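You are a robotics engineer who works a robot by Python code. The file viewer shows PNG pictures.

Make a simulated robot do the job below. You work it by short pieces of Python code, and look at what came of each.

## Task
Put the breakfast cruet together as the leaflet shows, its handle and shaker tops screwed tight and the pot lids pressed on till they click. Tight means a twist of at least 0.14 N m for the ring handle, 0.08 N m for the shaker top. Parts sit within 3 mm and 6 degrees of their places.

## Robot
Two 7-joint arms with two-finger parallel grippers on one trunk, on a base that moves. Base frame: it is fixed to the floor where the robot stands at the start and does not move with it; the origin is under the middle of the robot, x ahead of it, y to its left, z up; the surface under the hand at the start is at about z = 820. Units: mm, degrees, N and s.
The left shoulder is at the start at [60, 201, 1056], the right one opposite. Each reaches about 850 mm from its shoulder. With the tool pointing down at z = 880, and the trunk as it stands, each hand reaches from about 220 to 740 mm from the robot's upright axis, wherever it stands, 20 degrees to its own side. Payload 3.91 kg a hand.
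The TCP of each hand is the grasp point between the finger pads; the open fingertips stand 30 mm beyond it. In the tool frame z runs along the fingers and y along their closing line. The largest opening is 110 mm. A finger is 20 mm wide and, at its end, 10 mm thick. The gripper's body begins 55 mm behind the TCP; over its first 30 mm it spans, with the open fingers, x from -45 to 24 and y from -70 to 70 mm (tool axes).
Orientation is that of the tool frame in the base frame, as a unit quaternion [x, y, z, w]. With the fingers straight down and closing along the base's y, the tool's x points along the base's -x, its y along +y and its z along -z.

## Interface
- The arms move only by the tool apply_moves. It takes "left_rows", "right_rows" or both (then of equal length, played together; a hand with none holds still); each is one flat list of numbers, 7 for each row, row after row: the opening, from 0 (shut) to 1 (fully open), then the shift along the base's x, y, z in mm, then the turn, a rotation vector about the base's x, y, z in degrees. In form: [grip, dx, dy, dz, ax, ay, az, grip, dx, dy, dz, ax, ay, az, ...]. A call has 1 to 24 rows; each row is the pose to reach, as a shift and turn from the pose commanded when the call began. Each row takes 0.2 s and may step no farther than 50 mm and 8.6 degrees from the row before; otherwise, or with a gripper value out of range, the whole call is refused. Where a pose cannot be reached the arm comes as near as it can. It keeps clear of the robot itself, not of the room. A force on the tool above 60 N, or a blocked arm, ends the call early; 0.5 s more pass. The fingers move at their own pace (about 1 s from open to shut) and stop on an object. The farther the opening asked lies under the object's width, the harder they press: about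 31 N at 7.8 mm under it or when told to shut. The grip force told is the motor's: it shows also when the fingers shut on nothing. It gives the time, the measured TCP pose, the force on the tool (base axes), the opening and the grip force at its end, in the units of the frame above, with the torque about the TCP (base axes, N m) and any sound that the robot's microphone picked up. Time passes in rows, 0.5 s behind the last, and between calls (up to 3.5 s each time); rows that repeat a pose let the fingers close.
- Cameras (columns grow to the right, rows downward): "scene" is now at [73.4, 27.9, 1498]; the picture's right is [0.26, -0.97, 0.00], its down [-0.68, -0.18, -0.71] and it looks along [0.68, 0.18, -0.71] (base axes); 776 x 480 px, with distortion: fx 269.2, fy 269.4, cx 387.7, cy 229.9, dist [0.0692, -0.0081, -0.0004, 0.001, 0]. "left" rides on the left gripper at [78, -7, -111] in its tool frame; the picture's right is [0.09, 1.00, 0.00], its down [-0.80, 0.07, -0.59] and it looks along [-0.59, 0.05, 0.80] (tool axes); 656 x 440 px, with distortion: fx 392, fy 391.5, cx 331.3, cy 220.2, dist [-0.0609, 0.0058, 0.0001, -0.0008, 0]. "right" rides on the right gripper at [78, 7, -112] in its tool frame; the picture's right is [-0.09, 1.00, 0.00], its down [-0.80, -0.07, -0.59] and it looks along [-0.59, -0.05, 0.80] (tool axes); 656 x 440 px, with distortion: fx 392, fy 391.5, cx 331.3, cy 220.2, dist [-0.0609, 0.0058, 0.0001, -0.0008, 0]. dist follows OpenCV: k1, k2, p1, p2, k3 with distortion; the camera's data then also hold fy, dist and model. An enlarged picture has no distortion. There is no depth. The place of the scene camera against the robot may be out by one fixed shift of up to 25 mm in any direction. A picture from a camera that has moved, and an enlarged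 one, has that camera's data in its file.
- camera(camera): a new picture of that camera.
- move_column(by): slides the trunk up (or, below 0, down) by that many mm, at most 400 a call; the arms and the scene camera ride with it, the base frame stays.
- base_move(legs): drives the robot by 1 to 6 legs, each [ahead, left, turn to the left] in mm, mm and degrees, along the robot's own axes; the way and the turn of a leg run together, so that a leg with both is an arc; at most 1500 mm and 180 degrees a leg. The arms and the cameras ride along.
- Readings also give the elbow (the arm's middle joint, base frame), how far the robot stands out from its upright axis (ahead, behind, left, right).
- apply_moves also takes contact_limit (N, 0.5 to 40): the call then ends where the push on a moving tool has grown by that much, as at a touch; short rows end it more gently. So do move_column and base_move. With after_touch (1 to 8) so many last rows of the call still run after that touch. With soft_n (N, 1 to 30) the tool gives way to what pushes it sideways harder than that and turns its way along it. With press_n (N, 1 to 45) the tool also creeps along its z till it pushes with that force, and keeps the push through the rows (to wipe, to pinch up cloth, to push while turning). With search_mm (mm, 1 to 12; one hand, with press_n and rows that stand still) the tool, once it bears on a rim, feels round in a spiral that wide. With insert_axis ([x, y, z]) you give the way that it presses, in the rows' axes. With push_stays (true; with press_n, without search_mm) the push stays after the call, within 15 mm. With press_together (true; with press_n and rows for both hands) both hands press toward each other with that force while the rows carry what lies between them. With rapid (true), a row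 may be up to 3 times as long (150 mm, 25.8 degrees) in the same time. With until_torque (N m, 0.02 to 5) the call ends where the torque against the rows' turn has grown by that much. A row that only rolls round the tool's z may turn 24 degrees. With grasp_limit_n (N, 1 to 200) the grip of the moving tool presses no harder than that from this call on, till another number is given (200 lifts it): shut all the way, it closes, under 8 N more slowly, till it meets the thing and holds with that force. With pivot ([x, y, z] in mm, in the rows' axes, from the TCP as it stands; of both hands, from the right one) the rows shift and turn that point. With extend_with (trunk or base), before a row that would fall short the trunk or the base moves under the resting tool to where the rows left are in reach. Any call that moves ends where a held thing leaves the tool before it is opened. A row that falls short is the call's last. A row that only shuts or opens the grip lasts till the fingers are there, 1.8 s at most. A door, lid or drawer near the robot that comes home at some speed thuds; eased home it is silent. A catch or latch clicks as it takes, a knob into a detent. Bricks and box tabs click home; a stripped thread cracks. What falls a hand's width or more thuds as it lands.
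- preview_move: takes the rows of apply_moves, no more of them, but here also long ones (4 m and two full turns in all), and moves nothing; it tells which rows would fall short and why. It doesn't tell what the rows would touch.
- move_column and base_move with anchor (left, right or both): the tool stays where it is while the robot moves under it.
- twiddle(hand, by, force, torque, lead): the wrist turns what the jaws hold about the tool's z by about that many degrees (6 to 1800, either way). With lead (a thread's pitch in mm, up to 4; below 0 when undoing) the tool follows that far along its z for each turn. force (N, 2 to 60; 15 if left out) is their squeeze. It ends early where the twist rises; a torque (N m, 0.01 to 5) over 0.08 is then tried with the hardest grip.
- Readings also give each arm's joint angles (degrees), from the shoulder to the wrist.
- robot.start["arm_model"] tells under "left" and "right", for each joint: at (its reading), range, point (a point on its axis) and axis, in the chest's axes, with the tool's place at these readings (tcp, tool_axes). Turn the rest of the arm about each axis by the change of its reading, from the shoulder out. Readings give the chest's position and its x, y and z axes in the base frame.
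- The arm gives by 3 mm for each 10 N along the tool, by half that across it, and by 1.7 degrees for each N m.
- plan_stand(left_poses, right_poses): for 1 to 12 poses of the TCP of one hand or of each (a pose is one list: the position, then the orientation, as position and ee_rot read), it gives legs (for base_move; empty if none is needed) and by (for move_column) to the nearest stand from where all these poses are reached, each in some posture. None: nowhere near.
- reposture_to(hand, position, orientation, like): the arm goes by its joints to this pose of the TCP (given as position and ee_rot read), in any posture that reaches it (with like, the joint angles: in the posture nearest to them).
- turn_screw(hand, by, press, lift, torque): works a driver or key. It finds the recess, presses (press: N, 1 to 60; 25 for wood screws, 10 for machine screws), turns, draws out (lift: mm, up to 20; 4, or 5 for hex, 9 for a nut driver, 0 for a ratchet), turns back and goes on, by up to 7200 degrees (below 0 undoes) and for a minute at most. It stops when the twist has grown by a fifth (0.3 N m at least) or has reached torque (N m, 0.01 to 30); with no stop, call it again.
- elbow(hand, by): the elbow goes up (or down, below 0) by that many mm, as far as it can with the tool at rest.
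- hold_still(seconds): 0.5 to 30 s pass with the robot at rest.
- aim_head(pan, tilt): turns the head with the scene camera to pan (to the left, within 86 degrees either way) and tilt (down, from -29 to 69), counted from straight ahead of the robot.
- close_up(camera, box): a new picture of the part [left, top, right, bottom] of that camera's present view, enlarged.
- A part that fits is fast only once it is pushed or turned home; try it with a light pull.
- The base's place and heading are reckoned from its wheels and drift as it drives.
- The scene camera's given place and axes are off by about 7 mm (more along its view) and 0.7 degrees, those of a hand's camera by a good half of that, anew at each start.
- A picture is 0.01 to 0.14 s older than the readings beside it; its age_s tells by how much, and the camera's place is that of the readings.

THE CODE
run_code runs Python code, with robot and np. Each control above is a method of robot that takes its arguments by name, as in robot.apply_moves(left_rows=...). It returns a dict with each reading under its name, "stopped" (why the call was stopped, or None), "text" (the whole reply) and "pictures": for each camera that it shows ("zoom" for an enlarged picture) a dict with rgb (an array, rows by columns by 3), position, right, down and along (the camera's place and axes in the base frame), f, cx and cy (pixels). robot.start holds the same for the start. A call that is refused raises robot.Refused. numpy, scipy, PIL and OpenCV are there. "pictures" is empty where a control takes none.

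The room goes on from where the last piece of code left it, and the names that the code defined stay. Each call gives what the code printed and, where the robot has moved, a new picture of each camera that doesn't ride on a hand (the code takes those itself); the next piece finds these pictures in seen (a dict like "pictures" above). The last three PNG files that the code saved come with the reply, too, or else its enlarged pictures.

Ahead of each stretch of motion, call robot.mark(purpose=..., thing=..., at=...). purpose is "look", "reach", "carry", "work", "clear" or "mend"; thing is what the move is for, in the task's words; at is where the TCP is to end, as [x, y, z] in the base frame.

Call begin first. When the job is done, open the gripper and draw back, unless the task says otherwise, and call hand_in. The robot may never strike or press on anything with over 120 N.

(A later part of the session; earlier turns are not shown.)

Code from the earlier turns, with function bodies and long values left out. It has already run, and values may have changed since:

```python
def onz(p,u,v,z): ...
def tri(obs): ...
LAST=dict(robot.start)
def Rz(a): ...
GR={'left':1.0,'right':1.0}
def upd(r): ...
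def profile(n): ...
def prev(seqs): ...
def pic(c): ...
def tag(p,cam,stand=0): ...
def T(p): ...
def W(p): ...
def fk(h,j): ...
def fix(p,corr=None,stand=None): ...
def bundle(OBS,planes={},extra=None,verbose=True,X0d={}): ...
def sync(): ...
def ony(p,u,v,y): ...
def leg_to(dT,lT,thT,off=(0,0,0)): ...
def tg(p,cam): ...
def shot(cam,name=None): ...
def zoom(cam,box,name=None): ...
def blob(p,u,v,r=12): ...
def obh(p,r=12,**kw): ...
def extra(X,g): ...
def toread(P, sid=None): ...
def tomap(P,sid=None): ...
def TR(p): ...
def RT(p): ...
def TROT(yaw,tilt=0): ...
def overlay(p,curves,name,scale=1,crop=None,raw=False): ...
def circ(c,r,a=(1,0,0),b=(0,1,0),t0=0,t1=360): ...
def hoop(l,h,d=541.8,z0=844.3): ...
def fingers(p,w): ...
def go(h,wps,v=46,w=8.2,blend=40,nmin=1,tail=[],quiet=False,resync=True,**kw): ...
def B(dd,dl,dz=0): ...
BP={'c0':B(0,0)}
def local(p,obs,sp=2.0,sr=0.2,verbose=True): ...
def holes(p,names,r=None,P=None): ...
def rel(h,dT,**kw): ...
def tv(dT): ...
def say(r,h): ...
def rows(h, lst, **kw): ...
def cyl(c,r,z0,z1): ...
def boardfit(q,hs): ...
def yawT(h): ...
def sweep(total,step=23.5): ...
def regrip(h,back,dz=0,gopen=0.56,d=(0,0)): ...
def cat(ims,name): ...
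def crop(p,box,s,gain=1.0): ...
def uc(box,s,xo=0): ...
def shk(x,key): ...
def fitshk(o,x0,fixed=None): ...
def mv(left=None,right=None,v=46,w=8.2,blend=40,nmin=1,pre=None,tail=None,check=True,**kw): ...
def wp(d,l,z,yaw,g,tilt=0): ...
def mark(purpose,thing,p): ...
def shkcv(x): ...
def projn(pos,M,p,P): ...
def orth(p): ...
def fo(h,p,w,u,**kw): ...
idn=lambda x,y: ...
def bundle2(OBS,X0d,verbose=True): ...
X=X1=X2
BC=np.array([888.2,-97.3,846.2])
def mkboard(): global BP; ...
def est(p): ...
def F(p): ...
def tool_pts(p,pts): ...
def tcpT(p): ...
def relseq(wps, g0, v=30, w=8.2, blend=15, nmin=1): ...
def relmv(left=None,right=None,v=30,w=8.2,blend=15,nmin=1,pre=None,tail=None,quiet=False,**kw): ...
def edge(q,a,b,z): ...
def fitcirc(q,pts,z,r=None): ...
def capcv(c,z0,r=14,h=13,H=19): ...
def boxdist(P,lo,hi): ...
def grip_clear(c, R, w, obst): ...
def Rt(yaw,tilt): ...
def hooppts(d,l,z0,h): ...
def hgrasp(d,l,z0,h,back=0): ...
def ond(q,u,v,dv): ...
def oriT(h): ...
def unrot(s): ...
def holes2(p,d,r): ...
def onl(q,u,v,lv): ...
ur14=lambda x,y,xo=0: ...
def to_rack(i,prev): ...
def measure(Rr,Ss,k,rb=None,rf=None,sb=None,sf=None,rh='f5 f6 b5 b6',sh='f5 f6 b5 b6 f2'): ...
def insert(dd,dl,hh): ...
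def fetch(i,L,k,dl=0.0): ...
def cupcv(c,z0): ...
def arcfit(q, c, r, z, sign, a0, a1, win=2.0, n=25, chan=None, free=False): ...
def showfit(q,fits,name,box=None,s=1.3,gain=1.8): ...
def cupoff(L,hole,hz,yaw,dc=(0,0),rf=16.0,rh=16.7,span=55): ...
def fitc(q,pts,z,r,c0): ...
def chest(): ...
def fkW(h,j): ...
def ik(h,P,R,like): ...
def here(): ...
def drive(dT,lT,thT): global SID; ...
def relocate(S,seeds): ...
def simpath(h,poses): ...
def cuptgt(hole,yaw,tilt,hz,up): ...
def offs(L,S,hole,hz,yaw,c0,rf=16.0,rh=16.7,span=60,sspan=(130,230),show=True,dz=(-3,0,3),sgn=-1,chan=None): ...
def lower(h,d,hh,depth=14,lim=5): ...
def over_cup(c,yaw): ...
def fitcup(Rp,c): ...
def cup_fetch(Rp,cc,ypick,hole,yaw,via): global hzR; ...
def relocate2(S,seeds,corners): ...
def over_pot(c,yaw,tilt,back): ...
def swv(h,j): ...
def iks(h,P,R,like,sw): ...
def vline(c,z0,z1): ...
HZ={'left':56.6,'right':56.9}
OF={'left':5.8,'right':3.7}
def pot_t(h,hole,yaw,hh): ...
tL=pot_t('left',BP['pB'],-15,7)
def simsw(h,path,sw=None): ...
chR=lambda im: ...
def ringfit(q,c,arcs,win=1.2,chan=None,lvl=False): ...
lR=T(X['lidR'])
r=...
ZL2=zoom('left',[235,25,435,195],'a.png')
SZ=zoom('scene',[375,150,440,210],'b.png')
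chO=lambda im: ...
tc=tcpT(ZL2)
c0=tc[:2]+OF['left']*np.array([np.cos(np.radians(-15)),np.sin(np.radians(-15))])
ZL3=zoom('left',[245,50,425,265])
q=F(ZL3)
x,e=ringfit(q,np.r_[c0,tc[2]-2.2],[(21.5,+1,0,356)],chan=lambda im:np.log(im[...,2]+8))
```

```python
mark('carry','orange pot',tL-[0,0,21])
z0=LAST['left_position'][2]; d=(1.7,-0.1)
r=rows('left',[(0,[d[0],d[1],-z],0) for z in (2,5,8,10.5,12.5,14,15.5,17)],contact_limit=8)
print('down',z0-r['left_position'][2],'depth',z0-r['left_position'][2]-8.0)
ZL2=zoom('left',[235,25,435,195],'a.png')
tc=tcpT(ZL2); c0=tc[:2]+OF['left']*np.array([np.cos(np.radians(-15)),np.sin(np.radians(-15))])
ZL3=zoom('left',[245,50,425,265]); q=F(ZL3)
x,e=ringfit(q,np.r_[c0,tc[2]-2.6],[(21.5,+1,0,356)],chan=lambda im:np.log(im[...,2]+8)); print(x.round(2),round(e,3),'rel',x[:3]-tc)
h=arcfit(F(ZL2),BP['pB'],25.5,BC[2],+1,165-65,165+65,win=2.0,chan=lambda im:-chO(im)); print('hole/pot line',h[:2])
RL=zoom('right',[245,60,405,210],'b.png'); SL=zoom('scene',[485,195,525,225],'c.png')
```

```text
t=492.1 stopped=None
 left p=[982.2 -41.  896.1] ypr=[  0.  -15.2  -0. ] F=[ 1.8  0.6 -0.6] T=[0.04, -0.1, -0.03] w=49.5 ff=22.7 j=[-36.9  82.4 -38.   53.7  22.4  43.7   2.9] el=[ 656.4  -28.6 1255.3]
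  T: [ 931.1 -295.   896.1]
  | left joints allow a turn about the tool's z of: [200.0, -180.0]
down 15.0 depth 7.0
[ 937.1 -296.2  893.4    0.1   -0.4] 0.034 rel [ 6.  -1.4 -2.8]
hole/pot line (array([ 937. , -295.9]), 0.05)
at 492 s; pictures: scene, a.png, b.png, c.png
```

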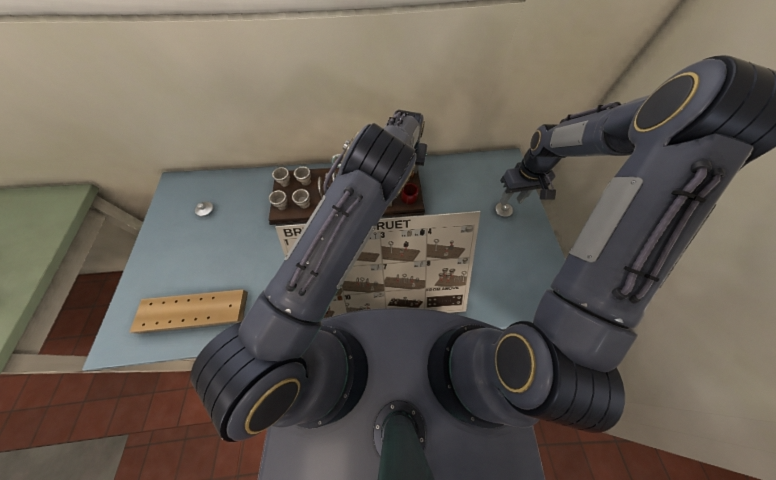

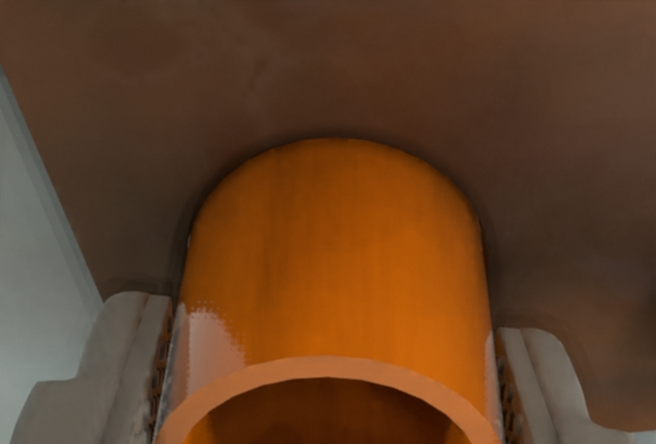

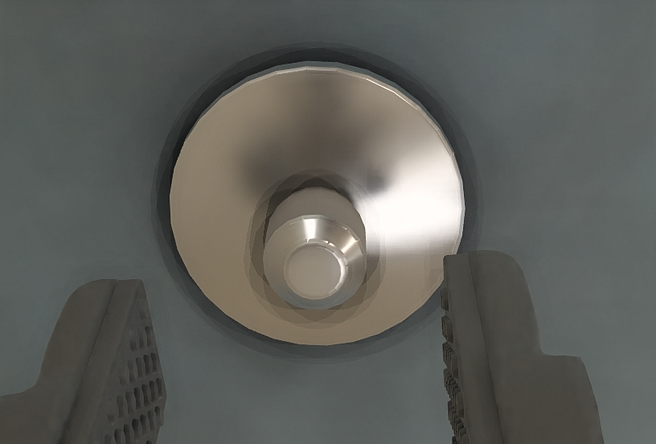

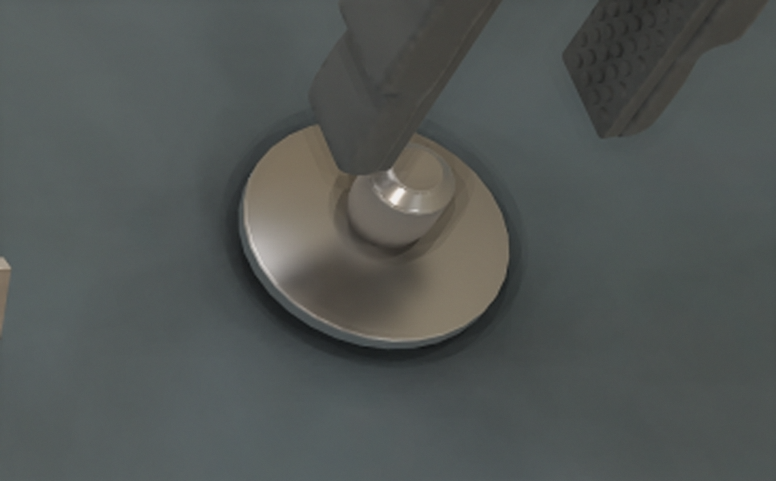

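```python
mark('work','orange pot',[931,-295,889])
z0=LAST['left_position'][2]
r=rows('left',[(0,[0,0,0],0)]*7,press_n=22,insert_axis=[0,0,-1],grasp_limit_n=200)
print('down',z0-r['left_position'][2])
def potfit(h,yaw,name=None):
    Zp=zoom(h,[245,50,425,265] if h=='left' else [225,55,405,270],name); q=F(Zp); tc=tcpT(Zp)
    c0=np.r_[tc[:2]+OF[h]*np.array([np.cos(np.radians(yaw)),np.sin(np.radians(yaw))]),tc[2]-2.0]
    x,e=ringfit(q,c0,[(21.5,+1,0,356)],chan=lambda im:np.log(im[...,2]+8)); print('rim',x.round(2),round(e,3),'rel',x[:3]-tc,oriT(h)); return x
x=potfit('left',-15,'a.png')
```

```text
t=493.9 stopped=None
 left p=[981.8 -39.9 888.1] ypr=[ -0.2 -15.3  -0. ] F=[-2.1  2.6 20.3] T=[0.04, 0.08, 0.01] w=49.2 ff=30.7 j=[-36.2  83.4 -37.7  52.8  22.3  43.2   3. ] el=[ 659.6  -30.4 1249.8]
  T: [ 931.  -293.9  888.1]
  | left joints allow a turn about the tool's z of: [200.0, -180.0]
down 8.0
rim [ 937.3 -295.6  885.6    0.1   -0.1] 0.039 rel [ 6.  -1.5 -2.8] [-15.22, 15.29, 0.03]
at 494 s; pictures: scene, a.png
```

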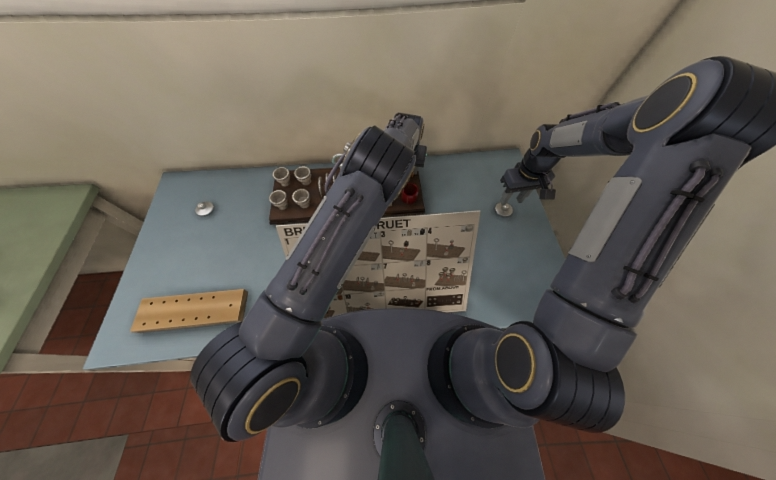

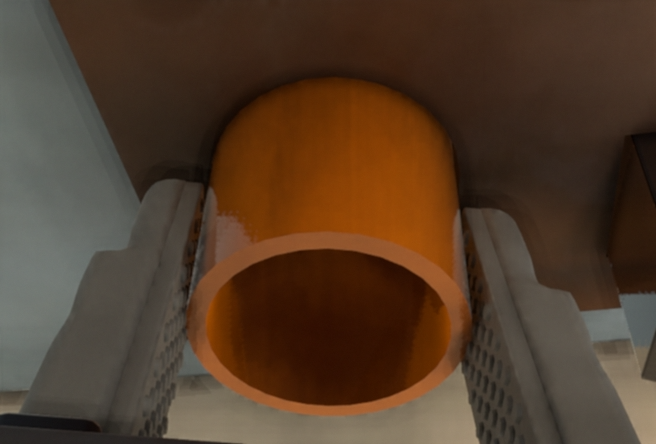

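```python
r=rows('left',[(0,[0,0,z],0) for z in (3,6,8.5,8.5,8.5)])
print(r.get('left_mean force'))
x=potfit('left',-15,'a.png')
# lid measure
qh=F(RL); qs=F(SL); print(tcpT(RL))
print('knob top',tri([(qh,316,271),(qs,417,167)]) if False else '')
```

```text
t=495.0 stopped=None
 left p=[981.6 -40.  888.2] ypr=[ -0.2 -15.3  -0. ] F=[3.3 1.9 3. ] T=[0.01, -0.19, 0.01] w=49.2 ff=30.8 j=[-36.5  83.  -37.6  53.6  22.2  42.8   2.9] el=[ 659.8  -33.3 1252.1]
  T: [ 930.7 -293.9  888.2]
  | left joints allow a turn about the tool's z of: [200.0, -180.0]
[3.16, 1.25, 3.84]
rim [ 937.1 -295.7  885.7    0.    -0.1] 0.043 rel [ 6.  -1.5 -2.8] [-15.22, 15.29, 0.03]
[ 776.6 -591.3  904.3]
knob top 
at 495 s; pictures: scene, a.png
```

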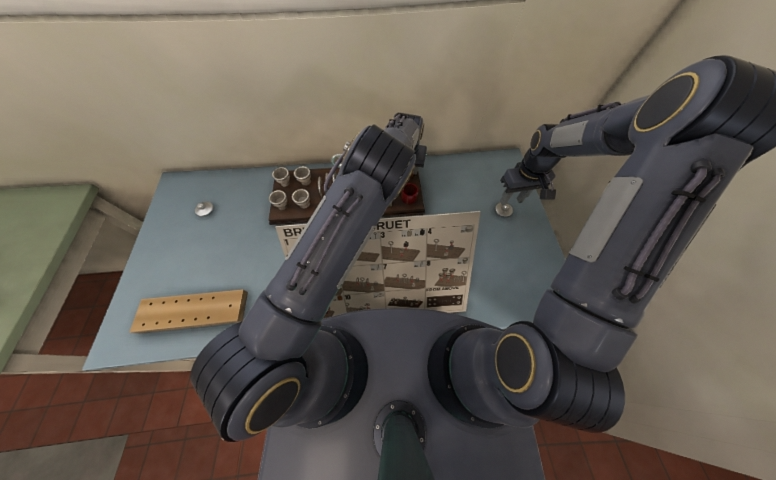

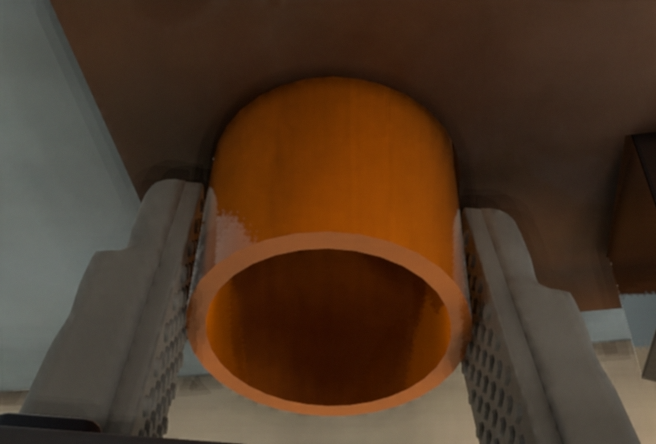

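```python
r=rows('left',[(0,[0,0,z],0) for z in (2,3.6,3.6,3.6)])
print(r.get('left_mean force'))
x=potfit('left',-15)
Xk,e=tri([(qh,316,271),(qs,417,167)]); print('knob top',T(Xk),e)
for z in (827,829,831,833):
    print(z,'disc top edge',fitcirc(qh,[(170,205),(464,207),(310,67),(315,344)],z), 'scene',fitcirc(qs,[(243,213),(509,250),(395,341),(320,125)],z))
for z in (842,844,846,848): print(z,'top',T(onz(qh,316,271,z)),fitcirc(qh,[(287,271),(345,271),(316,244),(316,298)],z)[0],'shoulder',fitcirc(qh,[(264,260),(365,260),(314,215),(314,308)],z)[0])
for z in (832,834,836): print(z,'knob foot',fitcirc(qh,[(311,187),(280,203),(348,200),(363,222),(268,228)],z))
```

```text
t=495.9 stopped=None
 left p=[981.1 -40.3 888.6] ypr=[ -0.4 -15.1  -0. ] F=[ 3.1 -0.2 -1.3] T=[0.04, -0.2, 0.02] w=49.2 ff=30.6 j=[-36.6  82.9 -37.6  53.5  22.1  43.1   3. ] el=[ 659.8  -33.3 1252.1]
  T: [ 930.2 -294.1  888.6]
  | left joints allow a turn about the tool's z of: [200.0, -180.0]
[3.21, 0.85, -2.33]
rim [ 937.1 -295.8  886.2    0.1    0.1] 0.039 rel [ 6.1 -1.5 -2.9] [-15.34, 15.06, 0.05]
knob top [ 778.7 -589.4  851.2] [0.2, 0.2]
827 disc top edge (array([ 779.6, -589.7,   25.8]), np.float64(0.03)) scene (array([ 779.5, -590.3,   26. ]), np.float64(0.15))
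829 disc top edge (array([ 778.7, -589.7,   25.5]), np.float64(0.03)) scene (array([ 778.3, -589.3,   25.9]), np.float64(0.15))
831 disc top edge (array([ 777.9, -589.6,   25.2]), np.float64(0.03)) scene (array([ 777.2, -588.2,   25.8]), np.float64(0.15))
833 disc top edge (array([ 777. , -589.6,   24.9]), np.float64(0.03)) scene (array([ 776. , -587.1,   25.8]), np.float64(0.15))
842 top [ 782.9 -589.7  842. ] [ 783.  -589.7    4.9] shoulder [ 781.4 -589.9    8.4]
844 top [ 781.9 -589.6  844. ] [ 782.  -589.6    4.8] shoulder [ 780.4 -589.8    8.3]
846 top [ 781.  -589.6  846. ] [ 781.  -589.6    4.8] shoulder [ 779.5 -589.8    8.2]
848 top [ 780.  -589.5  848. ] [ 780.1 -589.5    4.7] shoulder [ 778.5 -589.7    8.1]
832 knob foot (array([ 780.7, -589.8,    8.3]), np.float64(0.12))
834 knob foot (array([ 779.8, -589.8,    8.2]), np.float64(0.12))
836 knob foot (array([ 778.9, -589.7,    8.1]), np.float64(0.12))
at 496 s; pictures: scene, 524_zoom.png
```

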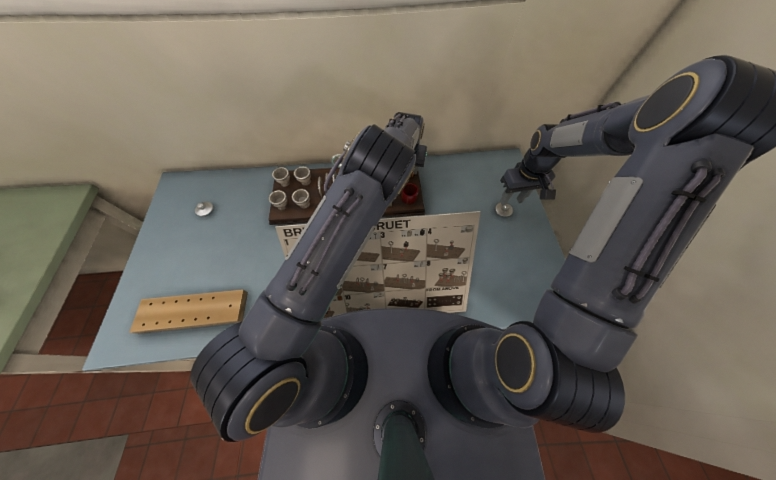

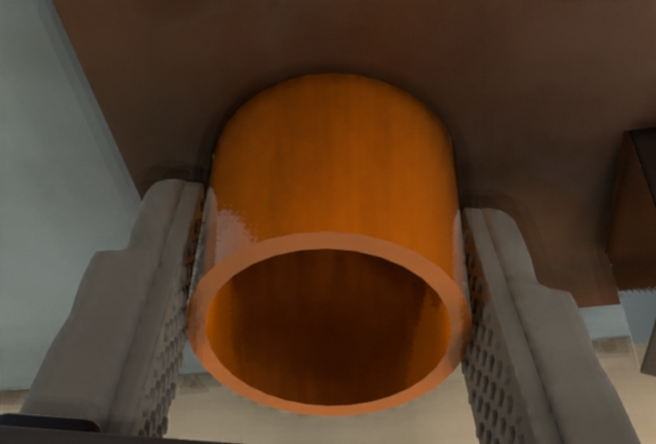

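```python
lL=T(X['lidL'])
SLl=zoom('scene',[185,195,227,225],'a.png')
for t in (0,3,6): 
    print('tilt',t); simsw('left',[((890,-150,1075),-5,8),((870,150,1030),10,t),((lL[0],lL[1],905),20,t),((lL[0],lL[1],868),20,t),((840,-295,935),-10,t)],sw=0)
simsw('right',[((779,-589.6,868),5,0),((936,-295,960),10,0),((936,-295,925),10,0)])
```

```text
tilt 0
[ 890 -150 1075] [-30.  49. -26.  71.  -2.  60.  11.] err 0.0 elbow [ 584.  -70. 1397.] wrist [ 862. -148. 1278.] leaf 238
[ 870  150 1030] [  2.  43. -28.  70.  -0.  63.  -8.] err 0.0 elbow [ 604.   66. 1374.] wrist [ 870.  150. 1235.] leaf 226
[865. 356. 905.] [ 35.  63. -17.  37.  -0.  68. -16.] err 0.0 elbow [ 632.  185. 1228.] wrist [ 865.  356. 1110.] leaf 177
[865. 356. 868.] [ 36.  67. -16.  35.  -0.  65. -16.] err 0.0 elbow [ 637.  188. 1203.] wrist [ 865.  356. 1073.] leaf 167
[ 840 -295  935] [-35.  70. -19.  64.  -0.  56.  21.] err 0.0 elbow [ 618. -161. 1314.] wrist [ 840. -295. 1140.] leaf 172
tilt 3
[ 890 -150 1075] [-30.  49. -26.  71.  -2.  60.  11.] err 0.0 elbow [ 584.  -70. 1397.] wrist [ 862. -148. 1278.] leaf 238
[ 870  150 1030] [  1.  41. -29.  73.   0.  59.  -8.] err 0.0 elbow [ 597.   64. 1382.] wrist [ 859.  148. 1235.] leaf 230
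[865. 356. 905.] [ 34.  61. -17.  42.   1.  62. -17.] err 0.0 elbow [ 628.  184. 1242.] wrist [ 855.  352. 1110.] leaf 183
[865. 356. 868.] [ 35.  65. -16.  40.   1.  59. -17.] err 0.0 elbow [ 633.  187. 1218.] wrist [ 855.  352. 1073.] leaf 174
[ 840 -295  935] [-36.  69. -19.  67.  -1.  52.  22.] err 0.0 elbow [ 613. -160. 1321.] wrist [ 829. -293. 1140.] leaf 170
tilt 6
[ 890 -150 1075] [-30.  49. -26.  71.  -2.  60.  11.] err 0.0 elbow [ 584.  -70. 1397.] wrist [ 862. -148. 1278.] leaf 238
[ 870  150 1030] [ -0.  40. -30.  76.   1.  54.  -8.] err 0.0 elbow [ 591.   63. 1388.] wrist [ 849.  146. 1234.] leaf 234
[865. 356. 905.] [ 34.  59. -17.  47.   2.  57. -18.] err 0.0 elbow [ 624.  183. 1254.] wrist [ 845.  348. 1109.] leaf 189
[865. 356. 868.] [ 35.  63. -17.  45.   2.  54. -18.] err 0.0 elbow [ 630.  187. 1230.] wrist [ 845.  348. 1072.] leaf 180
[ 840 -295  935] [-37.  68. -19.  70.  -3.  47.  24.] err 0.0 elbow [ 609. -160. 1328.] wrist [ 819. -291. 1139.] leaf 166
[ 779. -590.  868.] [ 13.  52. -10.  85. -18.  38. -15.] err 0.0 elbow [ 588. -557. 1318.] wrist [ 779. -590. 1073.] leaf 206
[ 936 -295  960] [-18.  74.  -9.  41. -12.  71.   5.] err 0.0 elbow [ 651. -372. 1266.] wrist [ 936. -295. 1165.] leaf 161
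[ 936 -295  925] [-17.  77.  -9.  41. -12.  68.   5.] err 0.0 elbow [ 657. -371. 1248.] wrist [ 936. -295. 1130.] leaf 147
at 496 s; pictures: a.png
```

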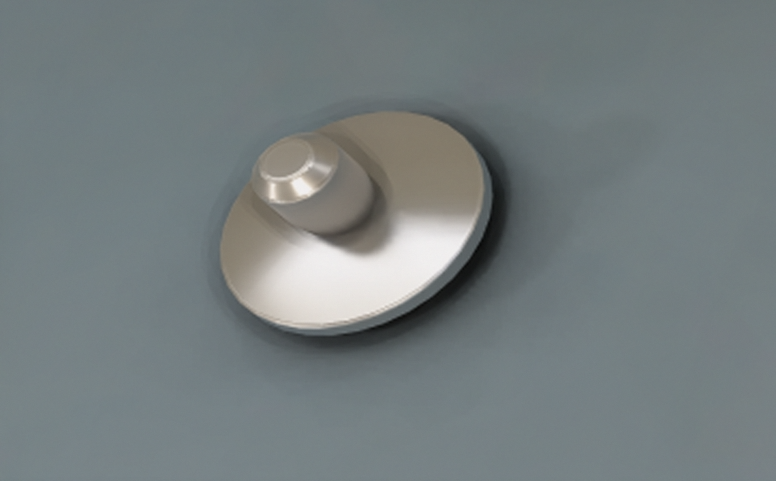

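```python
lL=T(onz(F(SLl),287,159,851.2)); print('lidL',lL, fitcirc(F(SLl),[(220,262),(484,185),(395,111),(305,327)],829))
lR=np.array([778.7,-589.6,851.2])
mark('clear','orange pot',[925,-294,985])
r=upd(robot.apply_moves(left_rows=[0.57,0,0,0,0,0,0])); GR['left']=0.57; say(r,'left')
mark('reach','pot lids',[lL[0],lL[1],868])
r=mv(left=[wp(924,-294,985,-15,0.57,15),wp(890,-150,1080,-5,0.5,8),wp(875,40,1065,5,0.4,2),wp(lL[0],lL[1]-15,960,18,0.36,0),wp(lL[0],lL[1],905,20,0.36,0)],
     right=[wp(lR[0]-1.5,lR[1]-0.8,885,5,0.33,0),wp(lR[0]-1.5,lR[1]-0.8,868.3,5,0.3,0)],blend=45)
RL2=zoom('right',[225,60,405,230],'a.png'); LL=zoom('left',[255,60,415,210],'b.png'); SP=zoom('scene',[375,150,440,210],'c.png')
print(tcpT(RL2),tcpT(LL))
```

```text
lidL [862.8 354.8 851.2] (array([862.9, 355.2,  25.8]), np.float64(0.06))
t=496.7 stopped=None
 left p=[980.5 -42.  891.2] ypr=[ -0.3 -15.1   0.1] F=[-0.9 -0.3 -0.1] T=[-0.01, -0.02, -0.01] w=62.6 ff=0.0 j=[-36.7  82.8 -37.7  53.7  22.   43.1   3. ] el=[ 658.8  -31.1 1254.7]
  T: [ 929.2 -295.6  891.2]
  | left joints allow a turn about the tool's z of: [200.0, -180.0]
t=501.9 stopped=None
 left p=[750.7 570.8 902.1] ypr=[35.2 -0.1  0. ] F=[ 0.1  0.7 -0.6] T=[0.02, -0.02, -0.01] w=40.0 ff=0.1 j=[ 27.4  66.8 -42.6  37.6  25.7  68.7 -24.5] el=[ 599.9  320.9 1220.8]
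  T: [865.6 355.8 902.1]
  | left joints allow a turn about the tool's z of: [160.0, -200.0]
  | right joints allow a turn about the tool's z of: [240.0, -180.0]
  elbowT [ 655.3  153.4 1220.8] yawT 20.2
t=501.9 stopped=None
 right p=[ 910.4 -363.1  868.7] ypr=[20.1 -0.1 -0.1] F=[ 0.6 -0.8  0.2] T=[0.01, 0.04, -0.02] w=33.7 ff=0.0 j=[ 12.4  52.1 -11.2  85.1 -16.8  37.7 -15.5] el=[ 717.  -378.1 1322.6]
  T: [ 778.4 -587.6  868.7]
  | left joints allow a turn about the tool's z of: [160.0, -200.0]
  | right joints allow a turn about the tool's z of: [240.0, -180.0]
  elbowT [ 587.7 -552.1 1322.6] yawT 5.2
[ 778.8 -587.9  869.4] [865.  355.8 902.4]
at 502 s; pictures: scene, a.png, b.png, c.png
```

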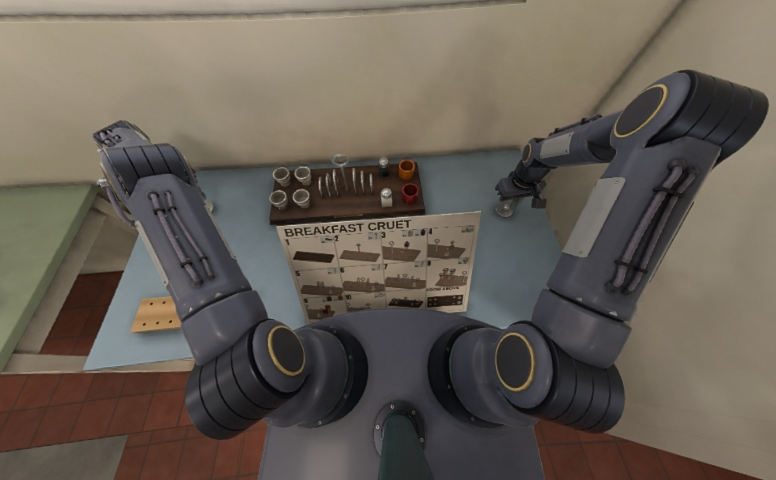

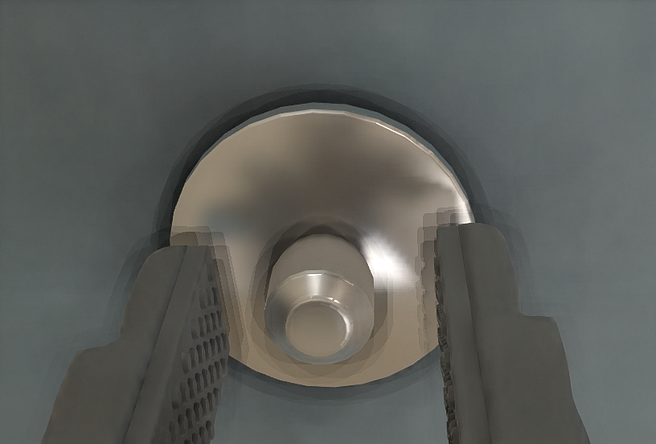

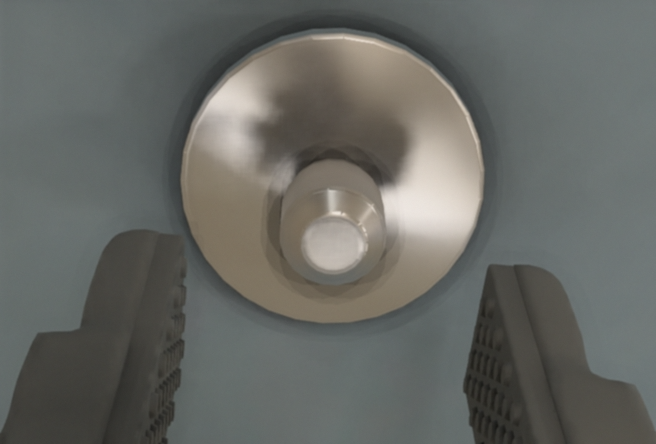

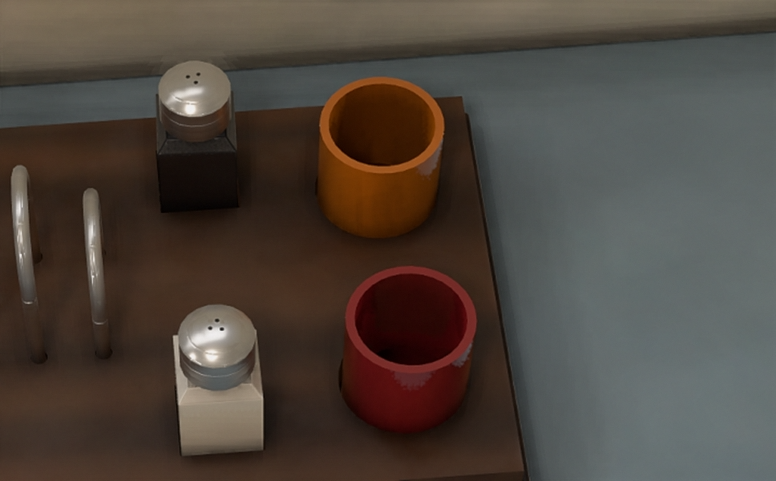

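```python
qs=F(SP)
for nm,pts in (('pB',[(320,128),(444,126),(381,77),(383,176)]),('pF',[(346,320),(477,319),(410,266),(412,372)])):
    for z in (885,886.6,888): print(nm,z,fitcirc(qs,pts,z))
    print(' hole',arcfit(qs,BP[nm],25.5,BC[2],-1,130,230,win=2.0,chan=chR if nm=='pF' else chO)[:2])
q=F(RL2); tc=tcpT(RL2)
print('R knob',T(onz(q,317,328,851.2))-tc,'disc',fitcirc(q,[(173,220),(320,110),(322,386),(470,212)],829)[0]-tc)
q=F(LL); tc=tcpT(LL)
print('L knob',T(onz(q,333,244,851.2)),'disc',fitcirc(q,[(182,180),(483,178),(332,34),(330,323)],829),tc, oriT('left'))
```

```text
pB 885 (array([ 936.2, -295. ,   25.3]), np.float64(0.33))
pB 886.6 (array([ 934.9, -294.7,   25.2]), np.float64(0.32))
pB 888 (array([ 933.7, -294.5,   25.2]), np.float64(0.32))
 hole (array([ 935.8, -294.4]), 0.08)
pF 885 (array([ 841.1, -295.5,   24.9]), np.float64(0.15))
pF 886.6 (array([ 840. , -295.3,   24.9]), np.float64(0.15))
pF 888 (array([ 839. , -295.1,   24.8]), np.float64(0.15))
 hole (array([ 839.9, -294.5]), 0.11)
R knob [ -0.4  -1.4 -18.2] disc [   0.    -1.3 -843.8]
L knob [864.5 356.1 851.2] disc (array([865. , 356.3,  25.6]), np.float64(0.1)) [865.  355.8 902.4] [20.18, 0.11, -0.03]
at 502 s; pictures: none, as the robot has not moved
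```

```python
mark('reach','pot lids',[865,356,868.3])
r=relmv(left=[((-0.2,0.3,-34),0,0.3)],right=[((0,-0.9,-0.6),0,0.3)],v=22)
RL3=zoom('right',[225,60,405,230]); LL3=zoom('left',[245,60,425,230])
print(tcpT(RL3),tcpT(LL3))
q=F(LL3); tc=tcpT(LL3)
dl=np.array([864.8,356.2])-tc[:2]; print('left lid rel',dl)
if np.abs(dl).max()<3.2 and 866.5<tc[2]<871:
    r=upd(robot.apply_moves(left_rows=[0,0,0,0,0,0,0],right_rows=[0,0,0,0,0,0,0])); GR['left']=GR['right']=0; say(r,'left'); say(r,'right')
RL4=zoom('right',[225,60,405,230],'a.png'); LL4=zoom('left',[245,60,425,230],'b.png'); print(tcpT(RL4),tcpT(LL4))
```

```text
t=503.0 stopped=None
 left p=[747.1 570.6 867.4] ypr=[35.2  0.  -0. ] F=[-0.2 -0.4 -0.9] T=[0.03, 0.0, 0.01] w=32.8 ff=0.2 j=[ 28.9  69.9 -41.5  37.   26.   65.9 -24.5] el=[ 601.6  325.  1202.1]
  T: [862.1 356.6 867.4]
  | left joints allow a turn about the tool's z of: [160.0, -200.0]
  | right joints allow a turn about the tool's z of: [240.0, -180.0]
t=503.0 stopped=None
 right p=[ 911.4 -364.8  867.4] ypr=[20.1 -0.  -0.1] F=[-0.2  0.3  0.4] T=[0.0, 0.01, -0.02] w=33.7 ff=0.0 j=[ 12.6  52.2 -11.2  85.  -16.8  37.6 -15.7] el=[ 718.7 -376.5 1320.8]
  T: [ 779.  -589.5  867.4]
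  | left joints allow a turn about the tool's z of: [160.0, -200.0]
  | right joints allow a turn about the tool's z of: [240.0, -180.0]
[ 779.2 -589.5  867.8] [862.7 355.9 867.6]
left lid rel [2.1 0.3]
t=503.8 stopped=None
 left p=[747.4 570.2 867.5] ypr=[35.3 -0.1 -0.2] F=[-0.5 -0.3  0.3] T=[0.01, 0.04, 0.0] w=15.7 ff=30.6 j=[ 28.8  70.  -41.6  36.9  26.   66.  -24.5] el=[ 601.6  325.  1202.1]
  T: [862.3 356.1 867.5]
  | left joints allow a turn about the tool's z of: [160.0, -200.0]
  | right joints allow a turn about the tool's z of: [240.0, -180.0]
t=503.8 stopped=None
 right p=[ 910.9 -364.5  867.4] ypr=[20.1 -0.  -0.1] F=[0.1 0.2 1.4] T=[-0.06, -0.01, -0.01] w=15.4 ff=30.6 j=[ 12.5  52.2 -11.2  85.  -16.8  37.7 -15.6] el=[ 717.5 -377.7 1321.8]
  T: [ 778.6 -589.1  867.4]
  | left joints allow a turn about the tool's z of: [160.0, -200.0]
  | right joints allow a turn about the tool's z of: [240.0, -180.0]
[ 779.1 -588.7  868. ] [862.9 355.3 867.7]
at 504 s; pictures: scene, a.png, b.png
```

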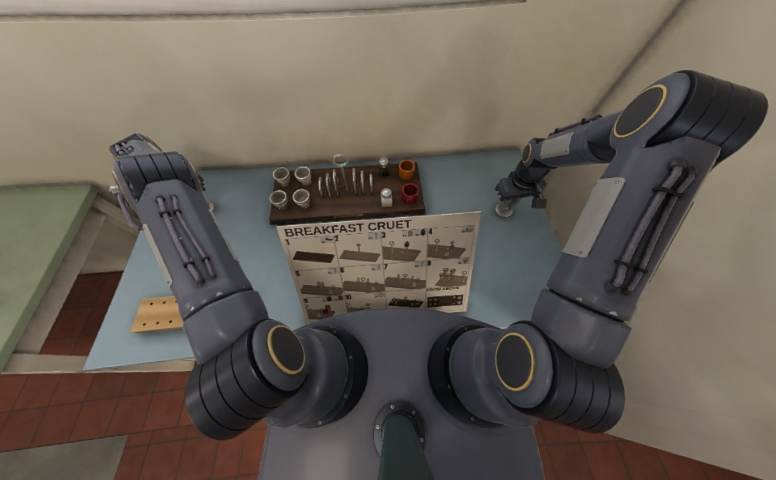

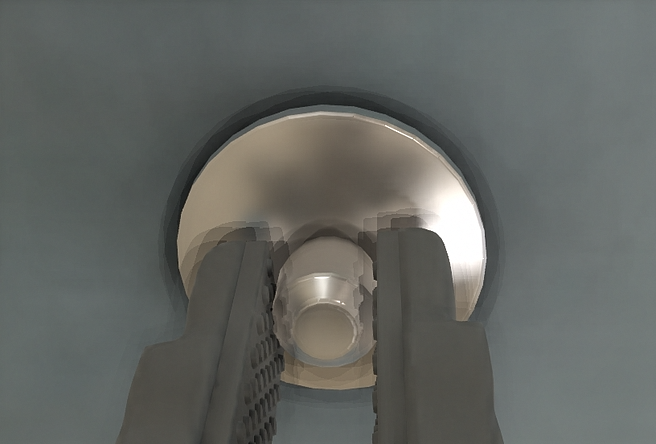

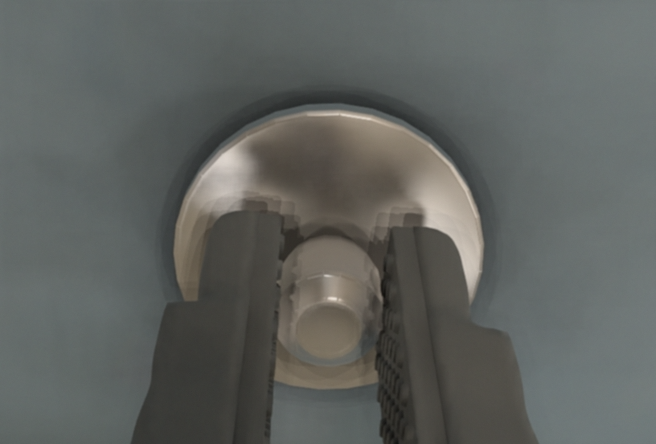

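```python
LO={}
for h,Zp,pts,k in (('right',RL4,[(178,237),(483,252),(326,112),(326,388)],(326,331)),('left',LL4,[(175,246),(481,250),(332,111),(328,388)],(327,331))):
    q=F(Zp); tc=tcpT(Zp); c=fitcirc(q,pts,829); kk=T(onz(q,*k,851.2)); y=yawT(h)
    LO[h]=Rz(-y).apply(np.r_[c[0][:2]-tc[:2],0])[:2]; print(h,c,kk,tc,LO[h])
def lid_t(h,hole,yaw,hh): o=Rz(yaw).apply(np.r_[LO[h],0]); return np.array([hole[0]-o[0],hole[1]-o[1],886.3+hh+47.2])
tR=lid_t('right',BP['pB'],10,7); print(tR)
mark('carry','pot lid',tR-[0,0,13])
r=mv(left=[wp(862,350,930,20,0),wp(820,90,1020,3,0)],right=[wp(783,-583,930,5,0),wp(925,-318,975,10,0),wp(tR[0],tR[1],962,10,0),wp(*tR,10,0)],blend=30)
RP=zoom('right',[225,45,415,235],'a.png'); SP=zoom('scene',[385,148,430,190],'b.png'); print(tcpT(RP),oriT('right'))
```

```text
right (array([ 778.8, -588.8,   25.4]), np.float64(0.09)) [ 778.4 -588.7  851.2] [ 779.1 -588.7  868. ] [-0.4 -0.1]
left (array([864.9, 355.8,  25.4]), np.float64(0.08)) [864.7 355.6 851.2] [862.9 355.3 867.7] [ 2.  -0.2]
[ 936.5 -294.9  940.5]
t=506.6 stopped=None
 left p=[ 777.   303.5 1021.2] ypr=[18.1 -0.1  0. ] F=[ 0.2  0.1 -1.2] T=[0.01, -0.02, 0.0] w=15.7 ff=30.6 j=[-19.5  42.5 -49.4  87.7  14.7  54.9 -19.7] el=[ 569.5  141.6 1406.2]
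  T: [ 821.9   90.8 1021.2]
  | left joints allow a turn about the tool's z of: [180.0, -220.0]
  | right joints allow a turn about the tool's z of: [180.0, -190.0]
  elbowT [ 579.6  -11.9 1406.2] yawT 3.1
t=506.6 stopped=None
 right p=[987.8 -39.7 940.3] ypr=[24.8 -0.3 -0.2] F=[-0.1 -0.2  0. ] T=[0.01, -0.01, 0.02] w=15.4 ff=31.5 j=[-16.8  74.8  -7.3  42.5 -13.6  68.1   6.1] el=[ 732.4 -190.8 1261.4]
  T: [ 936.8 -295.2  940.3]
  | left joints allow a turn about the tool's z of: [180.0, -220.0]
  | right joints allow a turn about the tool's z of: [180.0, -190.0]
  elbowT [ 651.  -375.2 1261.4] yawT 9.8
[ 936.9 -295.2  940.1] [9.84, 0.17, -0.27]
at 507 s; pictures: scene, a.png, b.png
```

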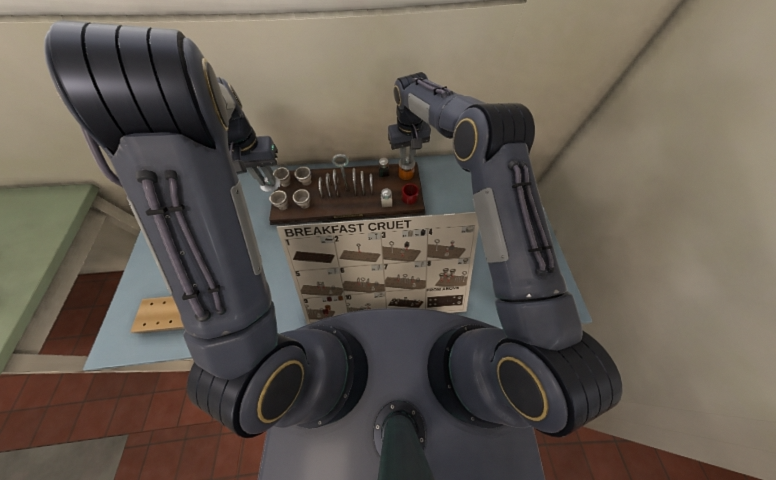

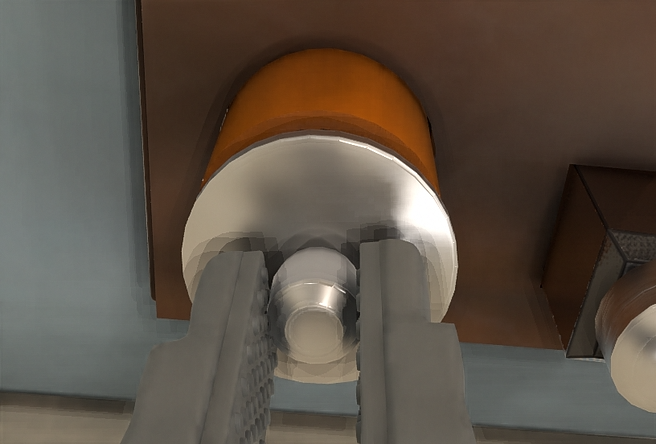

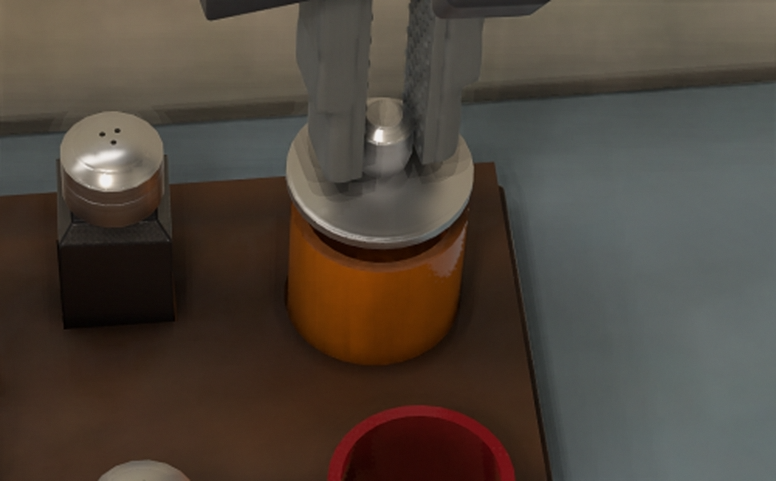

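```python
q=F(RP); qs=F(SP); tc=tcpT(RP); zl=tc[2]-39
lh=fitcirc(q,[(183,252),(457,258),(318,135),(316,383)],zl); print('lid hand',lh)
ls=fitcirc(qs,[(287,178),(473,176),(380,241),(300,135),(462,138)],zl); print('lid scene',ls)
ph=arcfit(q,BP['pB'],25.5,BC[2],-1,130,250,win=2.0,chan=chO); print('hole hand',ph[:2])
ps=arcfit(qs,BP['pB'],25.5,BC[2],-1,125,235,win=2.0,chan=chO); print('hole scene',ps[:2])
pr=arcfit(qs,BP['pB'],21.5,886,+1,150,210,win=2.0); print('inner rim scene',pr[:2])
pr2=arcfit(q,BP['pB'],24.9,886,+1,160,220,win=2.0); print('outer rim hand',pr2[:2])
cat([showfit(q,[(lh[0],25.5,zl),(ph[0],24.9,886)],None,(150,20,490,400),1.3),showfit(qs,[(ls[0],25.5,zl),(ps[0],24.9,886),(ps[0],21.5,886)],None,(260,90,500,370),1.76)],'a.png')
```

```text
lid hand (array([ 936.7, -295.1,   25.6]), np.float64(0.13))
lid scene (array([ 934.9, -294.1,   25.6]), np.float64(0.43))
hole hand (array([ 937.2, -295.6]), 0.04)
hole scene (array([ 935.6, -294.6]), 0.07)
inner rim scene (array([ 936.4, -294.8]), 0.05)
outer rim hand (array([ 937.6, -293.7]), 0.06)
at 507 s; pictures: a.png
```

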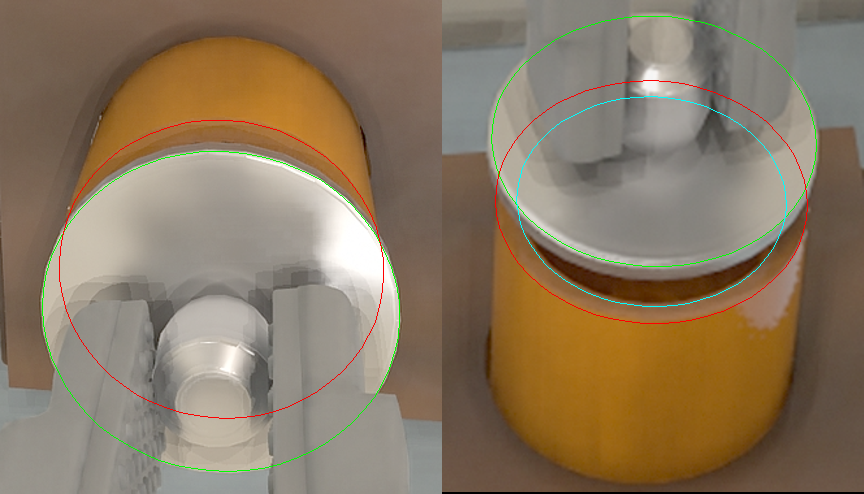

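```python
mark('carry','pot lid',tR-[0,0,13])
z0=LAST['right_position'][2]; d=(0.6,-0.5)
r=rows('right',[(0,[d[0],d[1],-z],0) for z in (2,5,7.5,9.5,11.5,13.5,15.5,17.5)],contact_limit=5)
print('down',z0-r['right_position'][2])
RP=zoom('right',[225,45,415,235],'a.png'); SP=zoom('scene',[385,148,430,190],'b.png'); print(tcpT(RP),oriT('right'))
```

```text
t=508.5 stopped=stopped in row 7 (right hand): the force on the tool changed by as much as was asked; the commanded pose now lies on the row's line, as far along as the tool got
 right p=[987.1 -41.2 931.6] ypr=[24.8 -0.3 -0.3] F=[-0.1 -0.1 -1.5] T=[0.01, -0.02, 0.01] w=15.4 ff=30.9 j=[-16.5  75.6  -7.4  42.7 -13.6  67.1   6.1] el=[ 738.5 -184.4 1257.6]
  T: [ 935.8 -296.5  931.6]
  | right joints allow a turn about the tool's z of: [180.0, -190.0]
  | heard: snap
  | stopped in row 7 (right hand): the force on the tool changed by as much as was asked; the commanded pose now lies on the row's line, as far along as the tool got
down 8.699999999999932
[ 935.7 -295.9  931.2] [9.84, 0.15, -0.38]
at 508 s; pictures: scene, a.png, b.png
```

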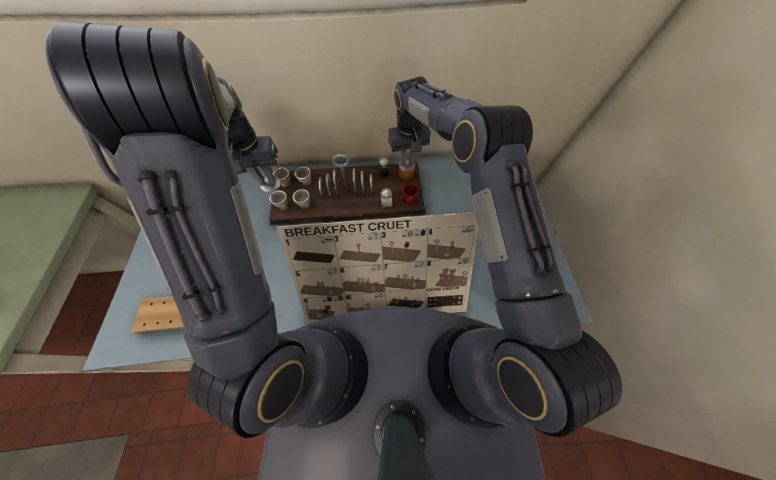

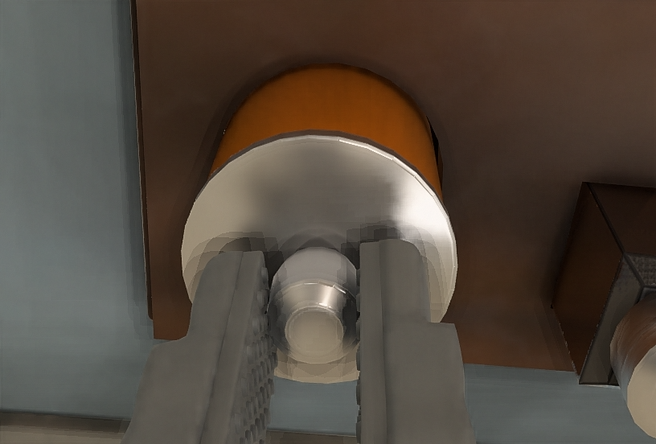

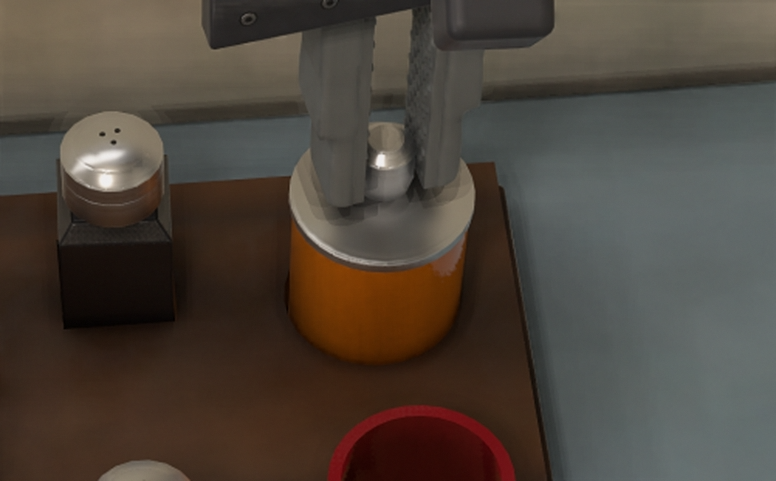

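```python
SP2=zoom('scene',[396,160,418,182],'a.png'); RP2=zoom('right',[255,60,385,150],'b.png')
qs=F(SP); q=F(RP); tc=tcpT(RP)
for z in (888,890,892,894):
    print(z,'scene',fitcirc(qs,[(289,203),(475,200),(382,264),(302,161),(463,163)],z),'hand',fitcirc(q,[(181,252),(457,258),(318,136),(316,383)],z))
```

```text
888 scene (array([ 937.6, -295.6,   25.7]), np.float64(0.7)) hand (array([ 937.8, -296.1,   26.3]), np.float64(0.03))
890 scene (array([ 935.9, -295.3,   25.7]), np.float64(0.7)) hand (array([ 936.7, -296.1,   26. ]), np.float64(0.03))
892 scene (array([ 934.2, -295. ,   25.6]), np.float64(0.7)) hand (array([ 935.7, -296.1,   25.6]), np.float64(0.03))
894 scene (array([ 932.5, -294.7,   25.5]), np.float64(0.7)) hand (array([ 934.6, -296.1,   25.3]), np.float64(0.03))
at 508 s; pictures: a.png, b.png
```

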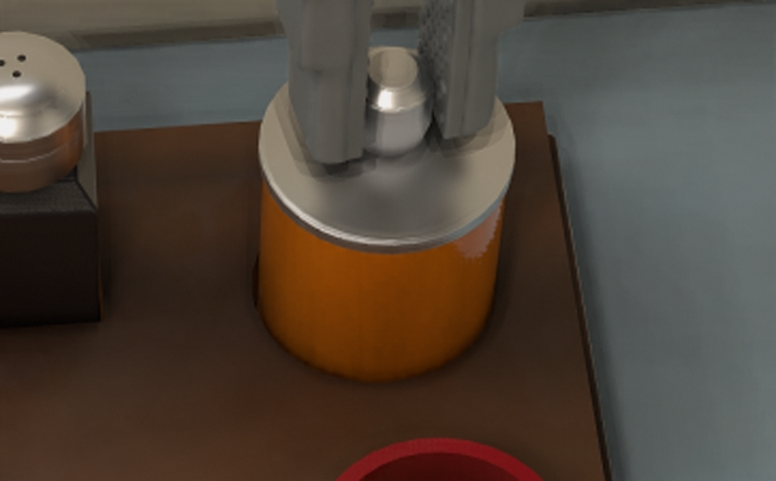

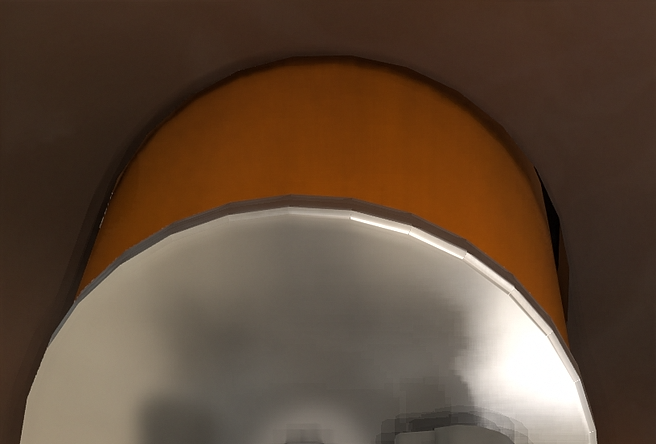

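```python
mark('work','pot lid',[936,-296,928.5])
z0=LAST['right_position'][2]
r=rows('right',[(0,[0,0,0],0)]*5,press_n=18)
print('down',z0-r['right_position'][2])
RP=zoom('right',[225,45,415,235],'b.png'); SP3=zoom('scene',[396,160,418,182],'a.png'); print(tcpT(RP),oriT('right'))
```

```text
t=509.7 stopped=None
 right p=[988.1 -38.9 928.2] ypr=[24.7 -0.6  0. ] F=[-2.8 -1.6 17.8] T=[-0.04, 0.09, 0.03] w=15.4 ff=31.2 j=[-16.3  76.2  -7.3  41.7 -13.5  67.3   6. ] el=[ 736.6 -187.2 1253.2]
  T: [ 937.3 -294.5  928.2]
  | right joints allow a turn about the tool's z of: [180.0, -190.0]
down 3.3999999999999773
[ 937.7 -295.1  929.2] [9.73, 0.54, -0.23]
at 510 s; pictures: scene, b.png, a.png
```

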